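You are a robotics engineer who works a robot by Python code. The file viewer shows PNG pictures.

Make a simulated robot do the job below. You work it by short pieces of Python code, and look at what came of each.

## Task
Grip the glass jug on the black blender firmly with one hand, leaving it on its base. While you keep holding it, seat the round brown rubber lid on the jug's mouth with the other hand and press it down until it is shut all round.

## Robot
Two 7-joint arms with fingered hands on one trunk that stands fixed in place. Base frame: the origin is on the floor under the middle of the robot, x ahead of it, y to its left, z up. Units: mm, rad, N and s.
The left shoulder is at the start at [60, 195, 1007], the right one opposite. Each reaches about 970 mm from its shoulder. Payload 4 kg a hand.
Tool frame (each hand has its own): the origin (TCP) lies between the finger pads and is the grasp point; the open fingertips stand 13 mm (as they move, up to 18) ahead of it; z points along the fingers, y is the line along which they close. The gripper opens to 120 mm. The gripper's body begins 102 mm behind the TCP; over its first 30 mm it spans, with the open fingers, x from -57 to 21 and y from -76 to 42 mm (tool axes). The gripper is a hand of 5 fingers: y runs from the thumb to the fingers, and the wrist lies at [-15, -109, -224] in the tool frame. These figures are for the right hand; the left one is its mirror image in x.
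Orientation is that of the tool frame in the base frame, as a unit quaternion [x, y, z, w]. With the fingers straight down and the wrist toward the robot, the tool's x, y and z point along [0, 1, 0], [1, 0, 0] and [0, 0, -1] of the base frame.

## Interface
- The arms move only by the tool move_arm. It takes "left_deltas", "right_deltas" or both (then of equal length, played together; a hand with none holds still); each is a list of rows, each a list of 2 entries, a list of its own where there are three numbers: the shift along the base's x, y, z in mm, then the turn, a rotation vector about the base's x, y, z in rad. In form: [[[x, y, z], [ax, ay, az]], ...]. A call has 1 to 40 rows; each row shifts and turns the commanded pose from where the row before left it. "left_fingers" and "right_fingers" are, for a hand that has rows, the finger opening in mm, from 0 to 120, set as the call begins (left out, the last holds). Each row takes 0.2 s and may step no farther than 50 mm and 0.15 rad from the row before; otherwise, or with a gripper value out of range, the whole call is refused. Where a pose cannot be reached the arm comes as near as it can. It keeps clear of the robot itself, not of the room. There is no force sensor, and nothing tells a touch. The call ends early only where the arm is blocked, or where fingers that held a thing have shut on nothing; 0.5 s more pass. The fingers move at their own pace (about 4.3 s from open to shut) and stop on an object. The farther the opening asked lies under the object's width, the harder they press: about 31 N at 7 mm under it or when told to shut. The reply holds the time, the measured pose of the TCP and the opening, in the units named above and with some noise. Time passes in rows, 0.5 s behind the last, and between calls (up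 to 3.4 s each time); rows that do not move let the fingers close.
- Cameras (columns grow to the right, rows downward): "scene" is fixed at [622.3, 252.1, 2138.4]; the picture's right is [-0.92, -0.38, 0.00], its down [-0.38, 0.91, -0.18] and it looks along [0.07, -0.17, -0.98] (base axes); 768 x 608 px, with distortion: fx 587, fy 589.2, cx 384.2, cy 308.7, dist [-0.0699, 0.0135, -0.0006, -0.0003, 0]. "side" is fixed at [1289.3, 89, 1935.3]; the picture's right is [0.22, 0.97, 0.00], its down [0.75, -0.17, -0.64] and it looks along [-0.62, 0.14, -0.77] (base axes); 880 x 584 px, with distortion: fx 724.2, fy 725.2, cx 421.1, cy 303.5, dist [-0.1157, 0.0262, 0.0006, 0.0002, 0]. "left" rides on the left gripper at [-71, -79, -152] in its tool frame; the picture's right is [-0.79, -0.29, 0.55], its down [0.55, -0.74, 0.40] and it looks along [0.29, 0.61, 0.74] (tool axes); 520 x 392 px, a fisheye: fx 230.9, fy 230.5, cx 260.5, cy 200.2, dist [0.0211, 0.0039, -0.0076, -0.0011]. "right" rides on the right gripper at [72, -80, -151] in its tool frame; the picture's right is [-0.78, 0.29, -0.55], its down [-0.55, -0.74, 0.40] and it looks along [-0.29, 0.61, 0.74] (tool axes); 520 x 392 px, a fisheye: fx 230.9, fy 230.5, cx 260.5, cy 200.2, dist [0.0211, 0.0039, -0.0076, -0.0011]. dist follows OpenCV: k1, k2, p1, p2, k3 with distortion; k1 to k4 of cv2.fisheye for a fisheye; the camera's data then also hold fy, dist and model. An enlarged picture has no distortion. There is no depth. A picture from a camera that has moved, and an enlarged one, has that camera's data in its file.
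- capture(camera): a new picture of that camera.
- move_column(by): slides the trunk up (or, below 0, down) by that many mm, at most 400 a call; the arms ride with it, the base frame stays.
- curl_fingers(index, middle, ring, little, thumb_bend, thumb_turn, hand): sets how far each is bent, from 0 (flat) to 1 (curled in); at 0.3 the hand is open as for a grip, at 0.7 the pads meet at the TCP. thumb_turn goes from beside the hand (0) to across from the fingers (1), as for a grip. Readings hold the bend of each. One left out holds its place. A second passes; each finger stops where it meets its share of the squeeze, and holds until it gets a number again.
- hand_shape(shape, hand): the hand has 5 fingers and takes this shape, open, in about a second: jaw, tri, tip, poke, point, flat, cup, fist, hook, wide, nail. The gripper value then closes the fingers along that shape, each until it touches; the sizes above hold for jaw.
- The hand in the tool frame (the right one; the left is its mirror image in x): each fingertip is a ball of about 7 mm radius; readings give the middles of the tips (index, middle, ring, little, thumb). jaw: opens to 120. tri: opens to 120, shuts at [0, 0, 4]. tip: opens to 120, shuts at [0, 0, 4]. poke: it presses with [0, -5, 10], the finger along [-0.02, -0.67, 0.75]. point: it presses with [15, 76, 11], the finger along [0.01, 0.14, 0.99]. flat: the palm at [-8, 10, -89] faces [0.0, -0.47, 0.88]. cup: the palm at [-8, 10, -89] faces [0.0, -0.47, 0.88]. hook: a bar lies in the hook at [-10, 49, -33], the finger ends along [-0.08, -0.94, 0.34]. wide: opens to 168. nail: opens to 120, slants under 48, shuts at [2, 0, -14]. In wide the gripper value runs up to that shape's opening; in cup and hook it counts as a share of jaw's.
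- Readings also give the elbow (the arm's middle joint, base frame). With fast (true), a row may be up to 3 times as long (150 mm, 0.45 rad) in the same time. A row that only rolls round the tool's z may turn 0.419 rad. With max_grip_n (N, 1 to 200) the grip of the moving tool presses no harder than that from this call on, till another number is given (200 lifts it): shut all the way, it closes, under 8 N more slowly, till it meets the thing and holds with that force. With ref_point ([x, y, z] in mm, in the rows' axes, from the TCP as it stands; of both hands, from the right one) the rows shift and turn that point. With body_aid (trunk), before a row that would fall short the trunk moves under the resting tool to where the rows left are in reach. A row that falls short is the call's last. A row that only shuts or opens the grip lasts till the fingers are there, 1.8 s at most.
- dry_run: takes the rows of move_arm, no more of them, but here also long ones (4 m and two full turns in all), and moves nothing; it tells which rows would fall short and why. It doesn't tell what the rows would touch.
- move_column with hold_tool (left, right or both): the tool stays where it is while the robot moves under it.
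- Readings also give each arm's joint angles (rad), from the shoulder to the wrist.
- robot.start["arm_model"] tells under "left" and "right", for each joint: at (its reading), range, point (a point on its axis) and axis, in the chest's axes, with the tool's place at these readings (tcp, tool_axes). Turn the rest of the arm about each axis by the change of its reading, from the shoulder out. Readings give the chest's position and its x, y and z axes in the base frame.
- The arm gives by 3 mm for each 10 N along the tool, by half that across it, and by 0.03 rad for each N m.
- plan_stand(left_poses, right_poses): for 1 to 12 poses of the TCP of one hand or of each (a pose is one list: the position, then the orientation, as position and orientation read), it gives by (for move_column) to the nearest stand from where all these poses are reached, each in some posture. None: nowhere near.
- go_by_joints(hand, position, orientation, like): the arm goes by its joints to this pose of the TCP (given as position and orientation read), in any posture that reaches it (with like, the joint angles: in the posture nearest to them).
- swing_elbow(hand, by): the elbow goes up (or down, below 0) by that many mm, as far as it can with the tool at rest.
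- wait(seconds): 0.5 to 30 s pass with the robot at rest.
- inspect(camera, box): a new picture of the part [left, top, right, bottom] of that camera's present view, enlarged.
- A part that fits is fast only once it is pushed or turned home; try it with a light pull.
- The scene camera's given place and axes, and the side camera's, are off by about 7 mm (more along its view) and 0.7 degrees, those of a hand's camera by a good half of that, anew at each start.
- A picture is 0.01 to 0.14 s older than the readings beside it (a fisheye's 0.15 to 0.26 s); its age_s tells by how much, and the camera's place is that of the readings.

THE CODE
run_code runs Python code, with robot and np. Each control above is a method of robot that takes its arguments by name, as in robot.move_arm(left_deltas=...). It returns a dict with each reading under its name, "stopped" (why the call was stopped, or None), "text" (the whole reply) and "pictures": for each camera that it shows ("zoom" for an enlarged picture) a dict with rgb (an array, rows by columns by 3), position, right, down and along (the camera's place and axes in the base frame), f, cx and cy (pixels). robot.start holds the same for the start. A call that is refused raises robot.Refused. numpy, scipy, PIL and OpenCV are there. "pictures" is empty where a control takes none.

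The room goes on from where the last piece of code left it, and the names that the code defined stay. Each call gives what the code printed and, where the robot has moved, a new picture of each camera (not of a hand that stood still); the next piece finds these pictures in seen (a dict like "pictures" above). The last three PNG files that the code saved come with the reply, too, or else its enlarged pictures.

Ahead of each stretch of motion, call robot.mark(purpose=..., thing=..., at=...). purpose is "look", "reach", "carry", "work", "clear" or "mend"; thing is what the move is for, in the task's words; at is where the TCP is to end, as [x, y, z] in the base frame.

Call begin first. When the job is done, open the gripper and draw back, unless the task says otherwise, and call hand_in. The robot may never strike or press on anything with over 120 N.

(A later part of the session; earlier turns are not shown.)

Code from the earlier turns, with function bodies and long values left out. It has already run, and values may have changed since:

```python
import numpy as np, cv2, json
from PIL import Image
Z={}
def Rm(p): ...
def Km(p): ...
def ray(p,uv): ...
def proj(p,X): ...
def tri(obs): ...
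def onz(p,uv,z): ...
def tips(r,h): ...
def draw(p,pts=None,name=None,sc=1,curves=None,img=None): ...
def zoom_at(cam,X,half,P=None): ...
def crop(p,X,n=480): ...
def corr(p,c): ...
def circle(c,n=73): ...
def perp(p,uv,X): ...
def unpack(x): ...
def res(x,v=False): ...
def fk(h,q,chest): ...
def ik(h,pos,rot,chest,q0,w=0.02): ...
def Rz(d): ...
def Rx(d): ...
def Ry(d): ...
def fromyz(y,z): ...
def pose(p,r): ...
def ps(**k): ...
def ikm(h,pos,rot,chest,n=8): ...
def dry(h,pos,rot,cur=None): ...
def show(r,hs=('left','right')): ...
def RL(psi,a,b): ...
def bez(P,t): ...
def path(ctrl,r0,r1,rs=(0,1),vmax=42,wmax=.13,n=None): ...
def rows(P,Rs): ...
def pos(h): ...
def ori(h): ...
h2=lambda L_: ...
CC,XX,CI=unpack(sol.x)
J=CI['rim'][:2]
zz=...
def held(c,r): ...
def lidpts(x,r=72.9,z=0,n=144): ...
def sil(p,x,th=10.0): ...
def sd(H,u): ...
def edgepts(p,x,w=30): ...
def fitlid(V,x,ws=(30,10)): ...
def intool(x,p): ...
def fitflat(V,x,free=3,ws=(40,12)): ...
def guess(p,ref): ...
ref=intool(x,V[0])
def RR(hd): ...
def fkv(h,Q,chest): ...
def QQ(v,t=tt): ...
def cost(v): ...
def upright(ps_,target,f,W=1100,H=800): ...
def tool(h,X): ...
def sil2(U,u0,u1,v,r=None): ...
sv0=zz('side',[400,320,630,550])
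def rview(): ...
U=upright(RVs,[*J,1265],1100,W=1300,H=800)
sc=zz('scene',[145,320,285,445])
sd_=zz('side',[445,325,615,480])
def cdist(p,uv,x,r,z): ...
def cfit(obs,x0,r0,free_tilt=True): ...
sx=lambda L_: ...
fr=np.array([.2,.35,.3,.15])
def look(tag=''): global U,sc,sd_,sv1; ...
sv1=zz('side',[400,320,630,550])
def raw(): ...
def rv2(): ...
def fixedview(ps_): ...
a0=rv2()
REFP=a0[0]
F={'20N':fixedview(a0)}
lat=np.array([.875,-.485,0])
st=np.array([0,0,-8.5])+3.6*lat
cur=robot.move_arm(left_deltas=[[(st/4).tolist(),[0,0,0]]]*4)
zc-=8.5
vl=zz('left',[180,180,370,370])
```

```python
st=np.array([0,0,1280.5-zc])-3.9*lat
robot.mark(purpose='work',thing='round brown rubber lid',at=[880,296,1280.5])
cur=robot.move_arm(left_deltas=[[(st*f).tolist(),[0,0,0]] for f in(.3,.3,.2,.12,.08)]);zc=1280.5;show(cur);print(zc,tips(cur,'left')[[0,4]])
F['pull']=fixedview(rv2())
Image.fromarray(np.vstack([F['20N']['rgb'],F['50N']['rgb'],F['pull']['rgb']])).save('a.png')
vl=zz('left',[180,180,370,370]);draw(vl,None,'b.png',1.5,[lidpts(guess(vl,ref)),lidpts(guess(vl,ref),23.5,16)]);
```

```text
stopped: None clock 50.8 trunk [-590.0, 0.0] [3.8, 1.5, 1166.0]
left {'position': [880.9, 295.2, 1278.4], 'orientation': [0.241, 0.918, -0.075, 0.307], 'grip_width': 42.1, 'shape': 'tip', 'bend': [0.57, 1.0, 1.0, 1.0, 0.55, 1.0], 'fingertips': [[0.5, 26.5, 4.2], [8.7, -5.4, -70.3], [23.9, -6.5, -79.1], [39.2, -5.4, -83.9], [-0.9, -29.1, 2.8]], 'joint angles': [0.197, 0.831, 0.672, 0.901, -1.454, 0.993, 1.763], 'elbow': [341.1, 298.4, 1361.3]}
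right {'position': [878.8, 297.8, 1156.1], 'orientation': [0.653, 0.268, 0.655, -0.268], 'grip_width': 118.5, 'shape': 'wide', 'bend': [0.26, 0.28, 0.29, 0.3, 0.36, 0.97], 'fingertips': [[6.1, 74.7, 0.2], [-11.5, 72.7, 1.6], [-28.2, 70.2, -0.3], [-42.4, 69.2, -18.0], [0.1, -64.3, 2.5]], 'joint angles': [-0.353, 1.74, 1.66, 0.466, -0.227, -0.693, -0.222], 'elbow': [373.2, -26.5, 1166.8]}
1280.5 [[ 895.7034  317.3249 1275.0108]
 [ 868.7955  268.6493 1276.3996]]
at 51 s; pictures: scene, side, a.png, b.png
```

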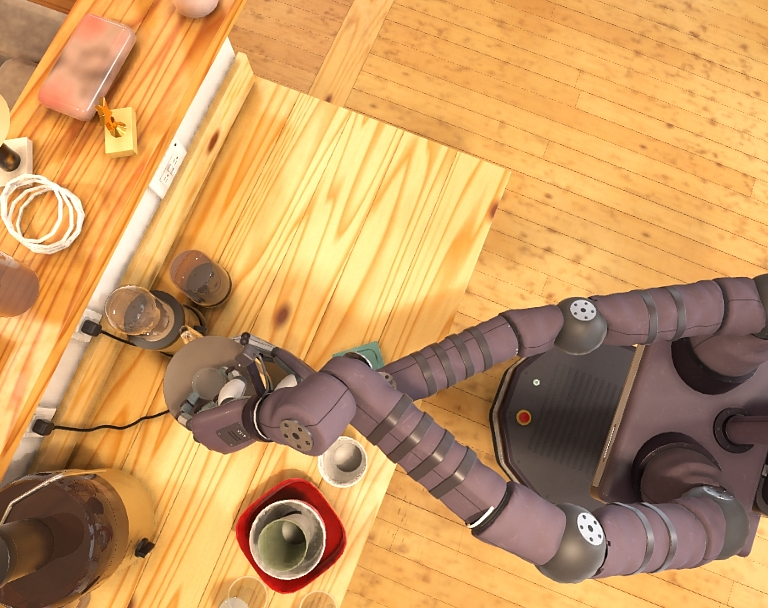

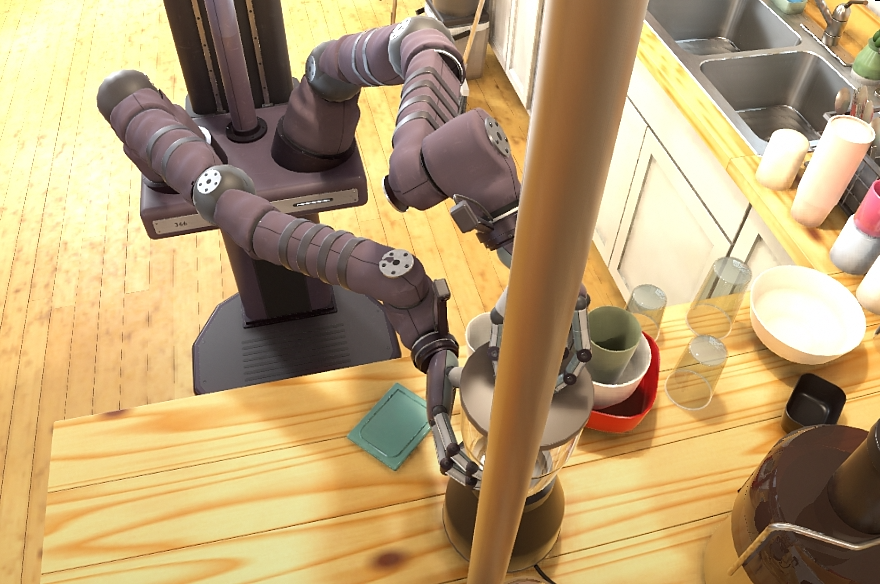

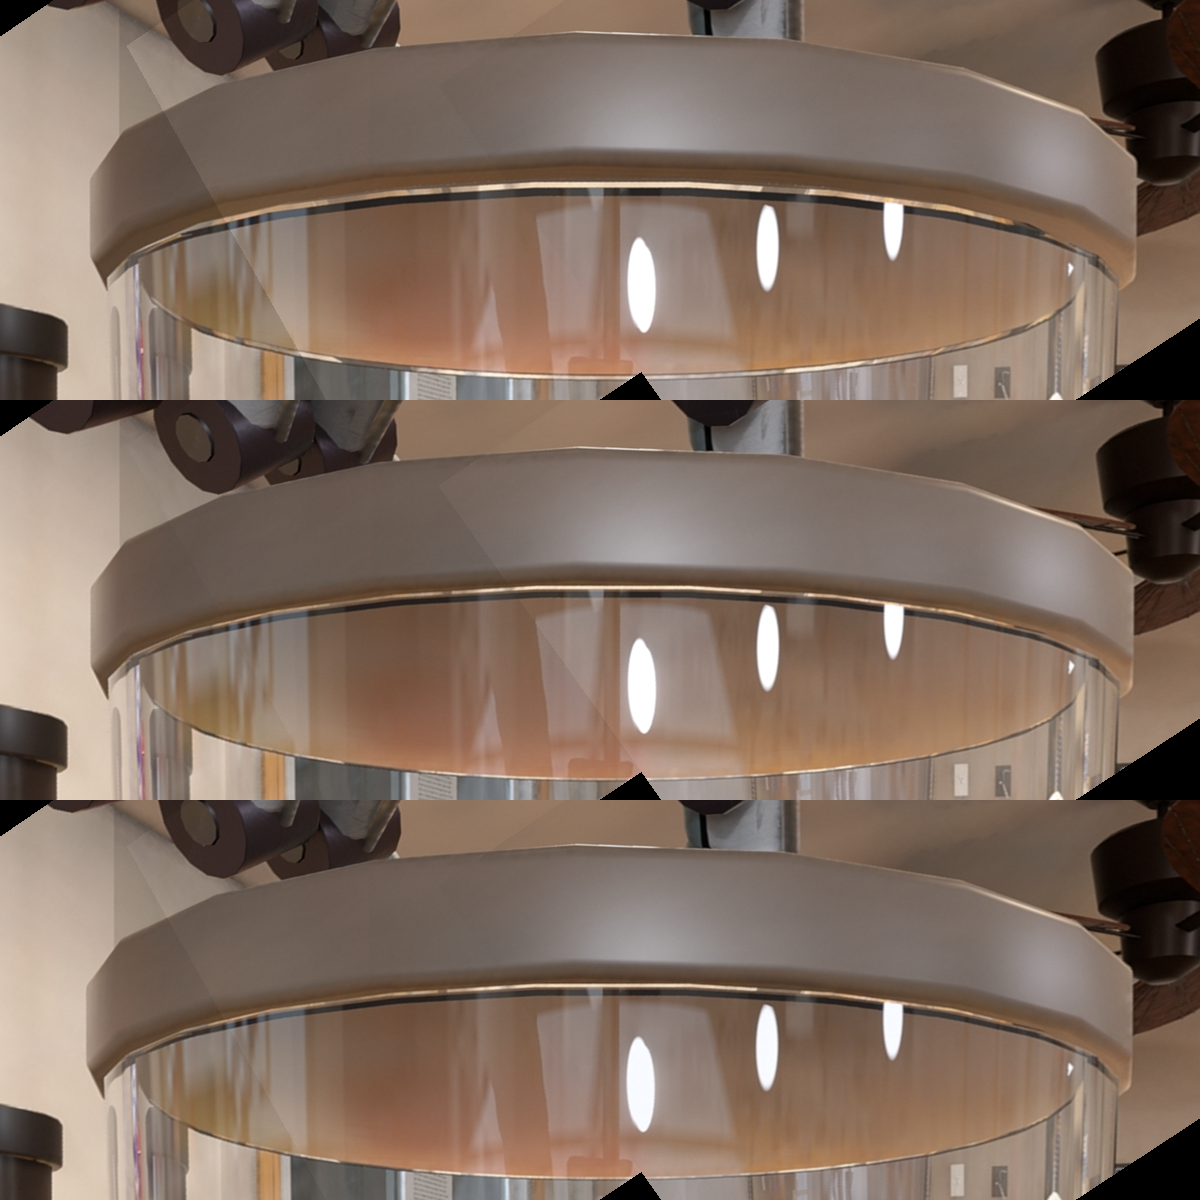

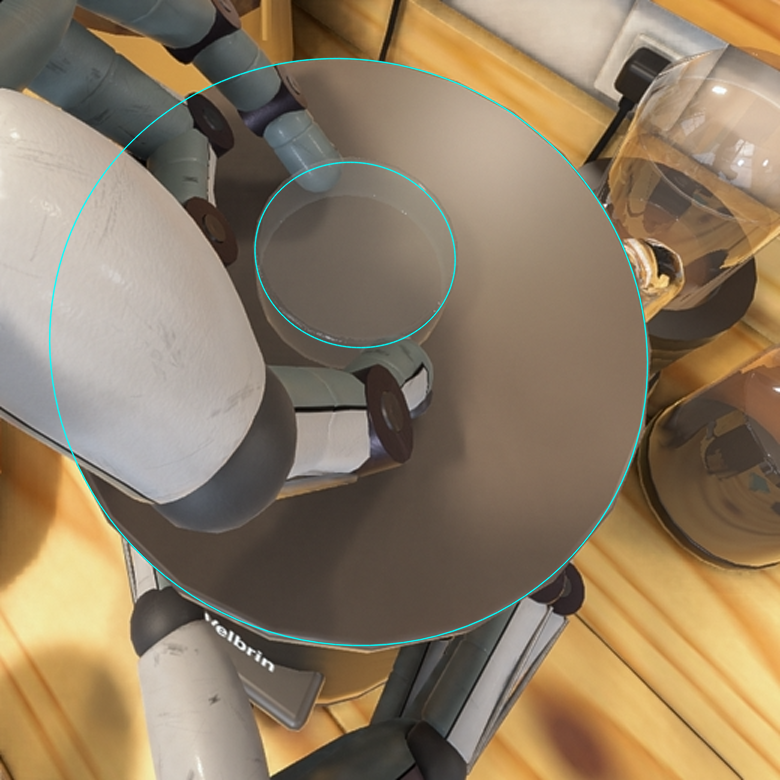

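```python
p0=pos('left');zt=ori('left').apply([0,0,1]);endL=np.array([700,360,1380.])
rw=[[[0,0,-1],[0,0,0]]]+[[[0,0,0],[0,0,0]]]*3+rows(*path([p0,p0-90*zt,endL],ori('left'),ori('left'),vmax=30))
d=robot.dry_run(left_deltas=rw)['text'];print(len(rw),d)
if d.startswith('every'):
    robot.mark(purpose='clear',thing='round brown rubber lid',at=endL.tolist())
    cur=robot.move_arm(left_deltas=rw,left_fingers=85);show(cur)
    F['free']=fixedview(rv2())
    look()
    Image.fromarray(np.vstack([F['20N']['rgb'],F['free']['rgb']])).save('a.png')
```

```text
15 every row is in reach
left fingertips at the last pose, as now bent (base frame): [[715.0, 383.0, 1378.0], [655.0, 380.0, 1432.0], [638.0, 388.0, 1429.0], [626.0, 394.0, 1425.0], [688.0, 334.0, 1378.0]]
stopped: None clock 55.1 trunk [-590.0, 0.0] [2.8, 1.4, 1167.6]
left {'position': [699.3, 360.7, 1381.1], 'orientation': [0.241, 0.917, -0.075, 0.309], 'grip_width': 84.4, 'shape': 'tip', 'bend': [0.42, 0.93, 0.95, 0.96, 0.42, 0.99], 'fingertips': [[0.1, 49.2, 4.7], [8.5, -8.1, -55.9], [23.4, -10.8, -66.3], [37.2, -10.8, -73.6], [-0.1, -50.1, 3.1]], 'joint angles': [0.565, 0.194, 0.766, 1.499, -1.087, 0.88, 1.714], 'elbow': [153.1, 338.0, 1475.6]}
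right {'position': [877.8, 297.6, 1154.5], 'orientation': [0.653, 0.269, 0.655, -0.269], 'grip_width': 118.1, 'shape': 'wide', 'bend': [0.26, 0.27, 0.29, 0.3, 0.36, 0.97], 'fingertips': [[5.7, 75.5, -1.2], [-11.5, 72.7, 1.6], [-28.2, 70.2, -0.3], [-42.4, 69.2, -18.0], [-0.5, -62.7, 2.0]], 'joint angles': [-0.347, 1.756, 1.723, 0.475, -0.272, -0.689, -0.244], 'elbow': [375.5, -31.6, 1166.3]}
at 55 s; pictures: scene, left, side, c.png, a.png
```

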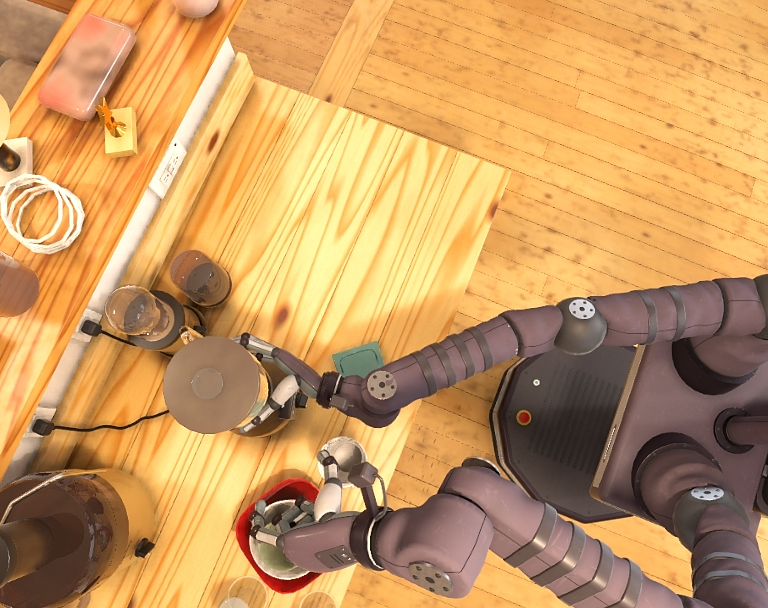

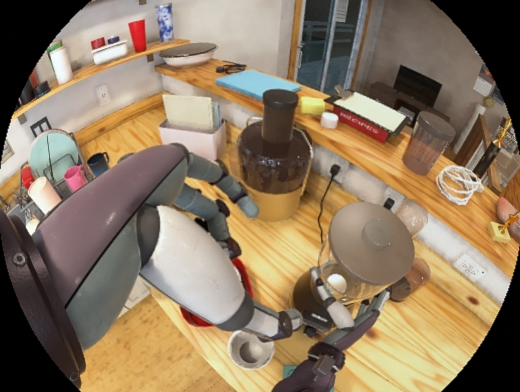

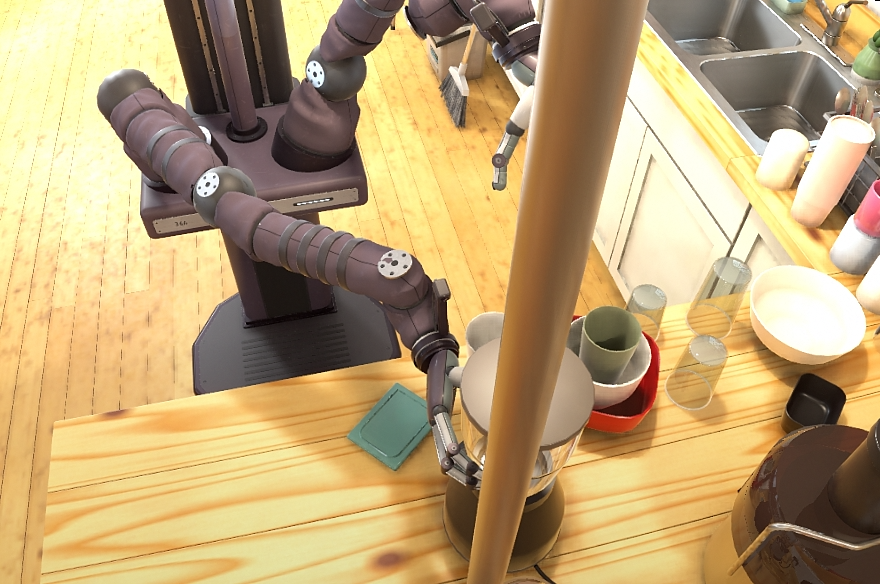

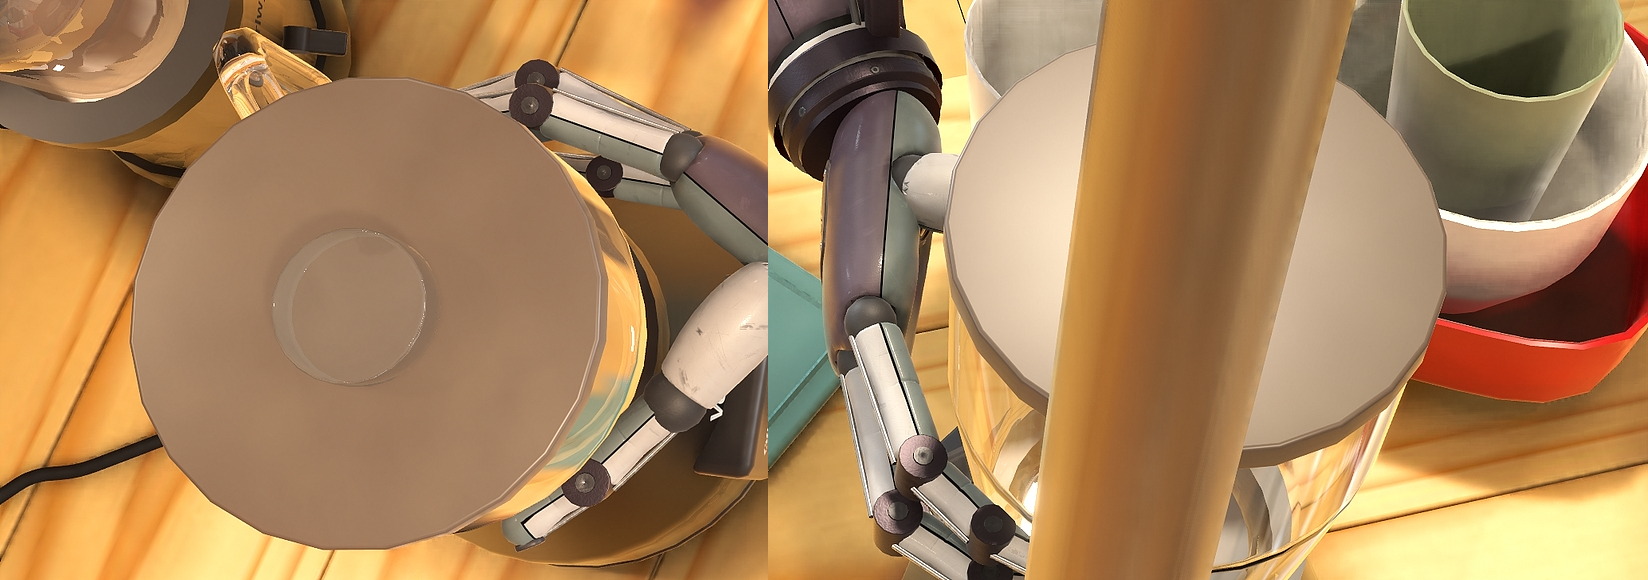

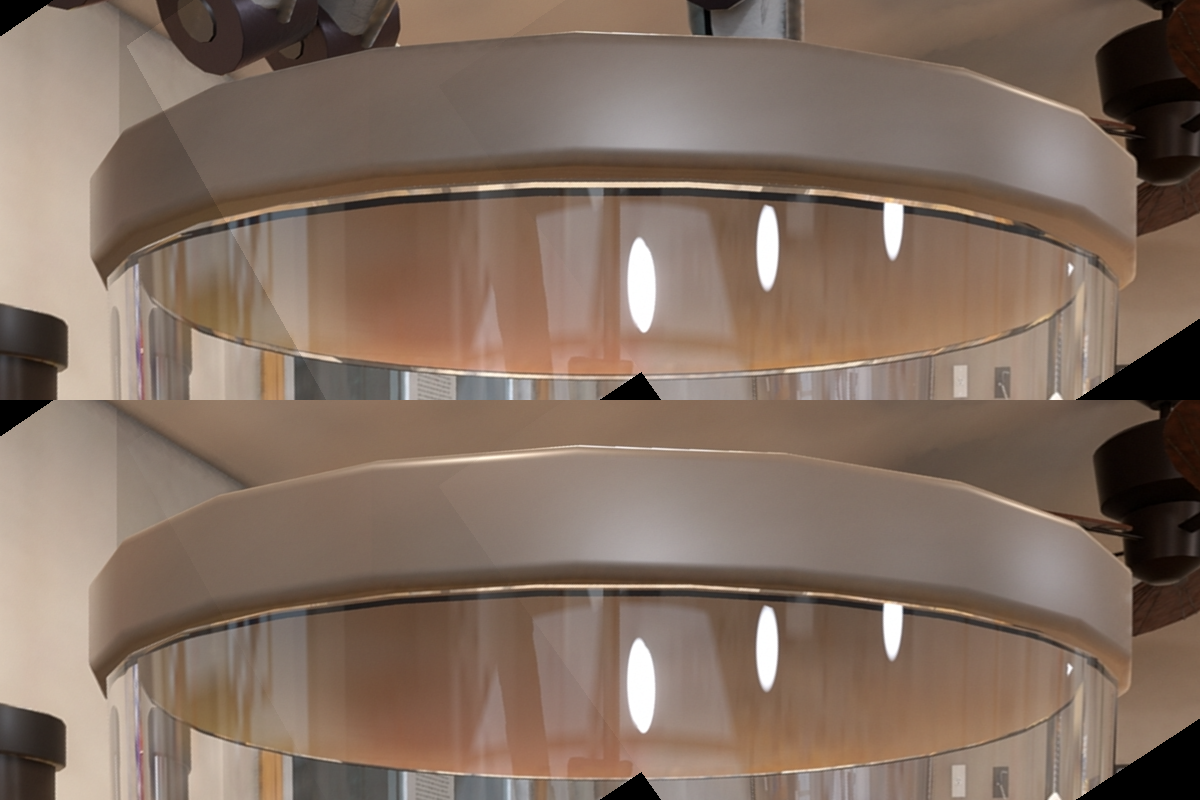

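```python
p0=pos('right');zt=ori('right').apply([0,0,1]);endR=np.array([735,120,1190.])
rw=rows(*path([p0,p0-120*zt+[0,0,10],endR],ori('right'),ori('right'),vmax=30))
d=robot.dry_run(right_deltas=rw)['text'];print(len(rw),d)
if d.startswith('every'):
    robot.mark(purpose='clear',thing='glass jug',at=endR.tolist())
    cur=robot.move_arm(right_deltas=[[[0,0,0],[0,0,0]]],right_fingers=168);print(cur['right_grip_width'],cur['right_fingertips'],cur['stopped'])
    if cur['right_grip_width']>150:
        cur=robot.move_arm(right_deltas=rw);show(cur)
        pr=corr(seen['right'] if False else robot.capture(camera='right')['pictures']['right'],CC['right'])
        u_=proj(pr,[*J,1250])[0];v_=proj(pr,[780,267,990])[0]
        Uf=upright([pr,zz('right',[int(u_[0]-60),int(u_[1]-60),int(u_[0]+60),int(u_[1]+60)])],[*J,1250],1700,W=900,H=520)
        Image.fromarray(np.hstack([Uf['rgb'],zz('right',[int(v_[0]-45),int(v_[1]-45),int(v_[0]+45),min(392,int(v_[1]+45))])['rgb']])).save('a.png')
        Image.fromarray(np.hstack([Z['s_all']['rgb'],zz('scene',[0,230,440,608])['rgb']])).save('b.png')
```

```text
11 every row is in reach
right fingertips at the last pose, as now bent (base frame): [[786.0, 66.0, 1197.0], [787.0, 70.0, 1180.0], [783.0, 71.0, 1163.0], [770.0, 59.0, 1148.0], [691.0, 167.0, 1191.0]]
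166.9 [[6.4, 91.3, -13.4], [-10.7, 90.9, -12.5], [-27.2, 92.3, -16.2], [-45.9, 90.1, -34.3], [-1.1, -91.2, -16.1]] None
stopped: None clock 60.6 trunk [-590.0, 0.0] [3.4, 0.7, 1166.4]
left {'position': [699.2, 360.3, 1381.4], 'orientation': [0.24, 0.918, -0.074, 0.308], 'grip_width': 84.4, 'shape': 'tip', 'bend': [0.42, 0.93, 0.95, 0.96, 0.42, 0.99], 'fingertips': [[0.1, 49.2, 4.7], [8.5, -8.1, -55.9], [23.4, -10.8, -66.3], [37.2, -10.8, -73.6], [-0.1, -50.1, 3.1]], 'joint angles': [0.565, 0.194, 0.766, 1.496, -1.086, 0.881, 1.712], 'elbow': [153.1, 338.0, 1475.6]}
right {'position': [734.5, 120.1, 1190.8], 'orientation': [0.653, 0.268, 0.655, -0.27], 'grip_width': 166.9, 'shape': 'wide', 'bend': [0.17, 0.19, 0.16, 0.06, 0.0, 1.0], 'fingertips': [[6.4, 91.3, -13.4], [-10.7, 90.9, -12.5], [-27.2, 92.3, -16.2], [-45.9, 90.1, -34.3], [-1.1, -91.2, -16.1]], 'joint angles': [0.452, 1.625, 1.597, 1.826, 0.012, -1.246, -0.4], 'elbow': [394.4, -305.2, 1110.3]}
at 61 s; pictures: scene, right, side, a.png, b.png
```

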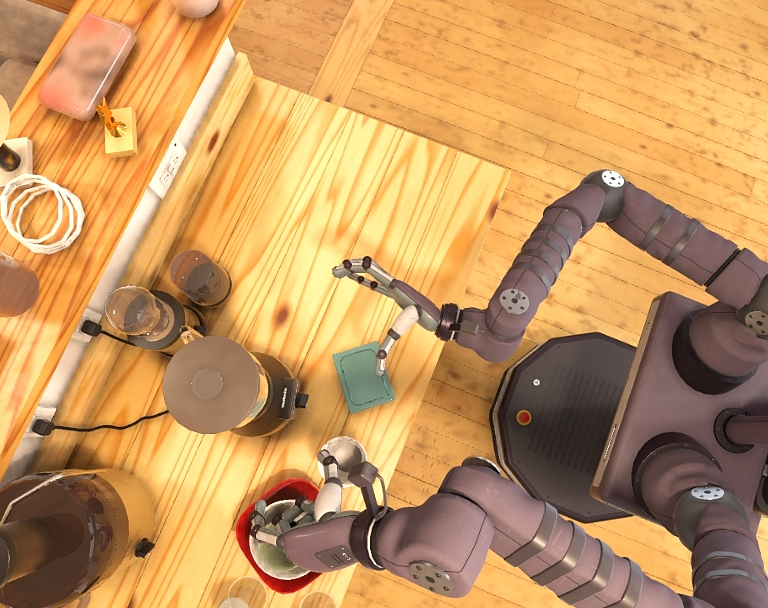

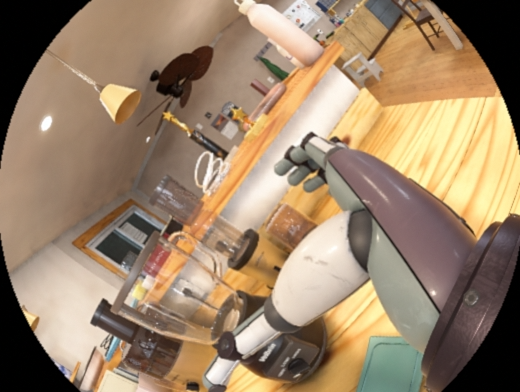

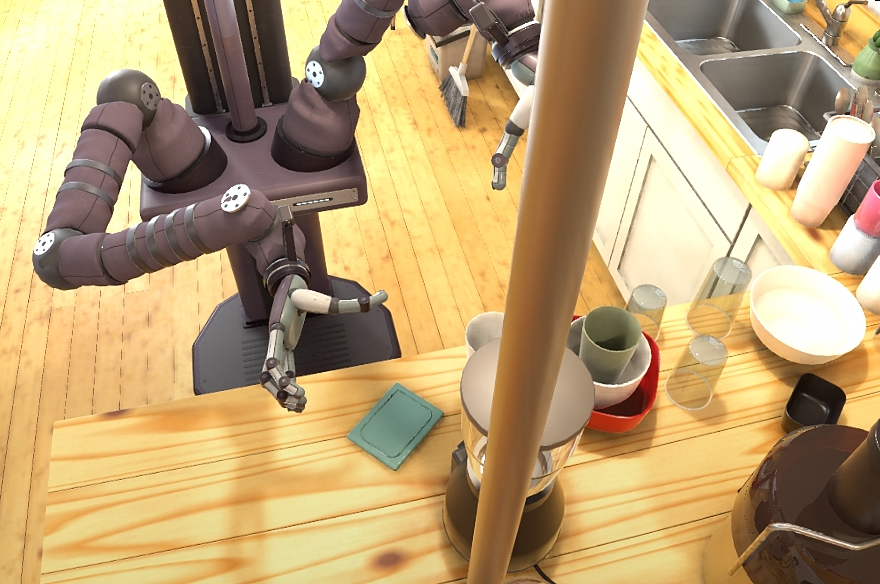

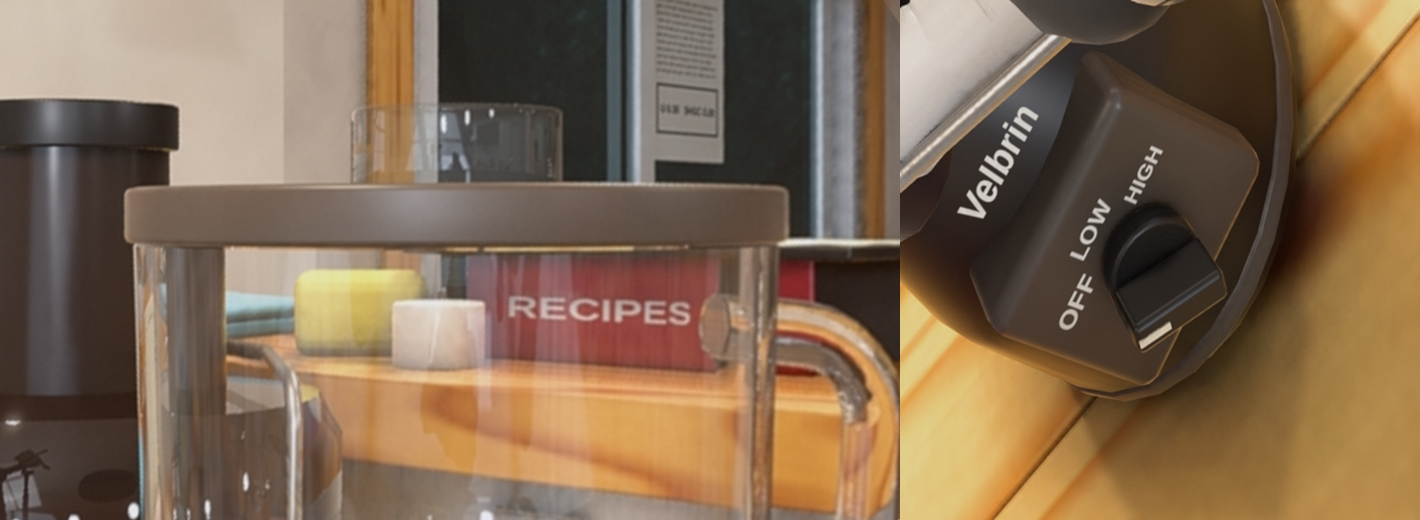

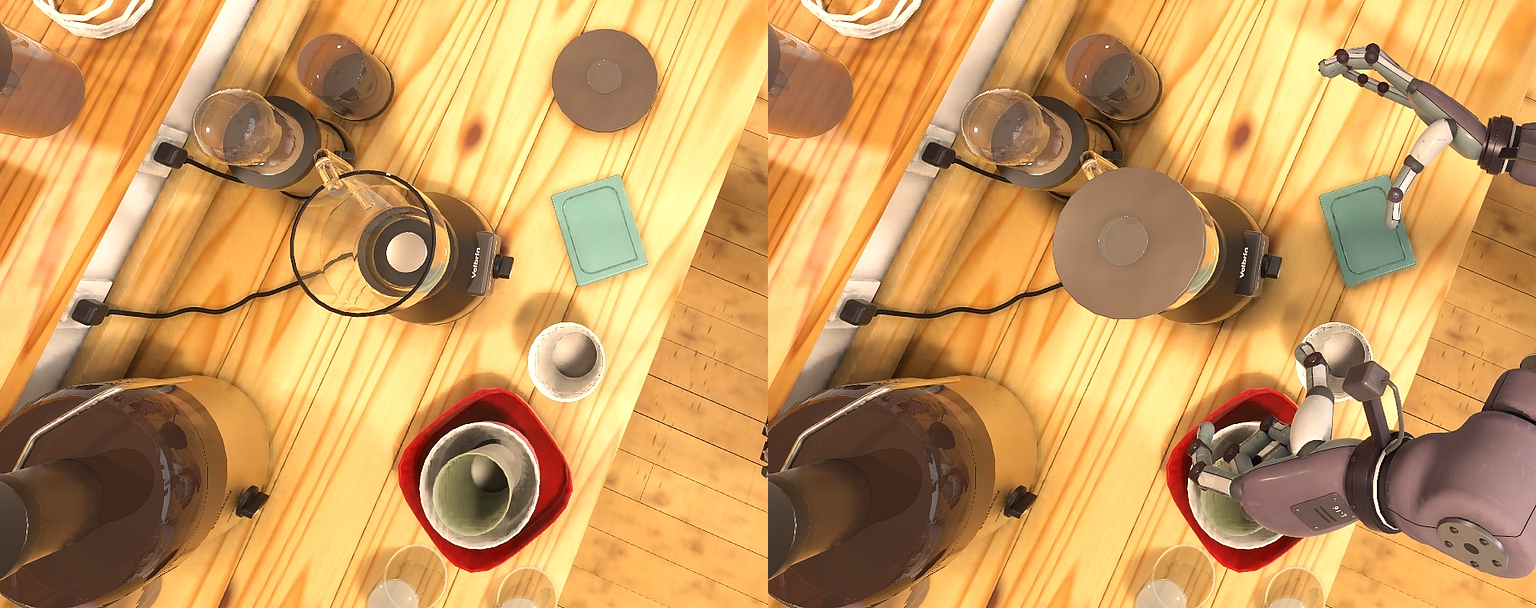

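Request:
hand_in()

```text
Handed in.
```

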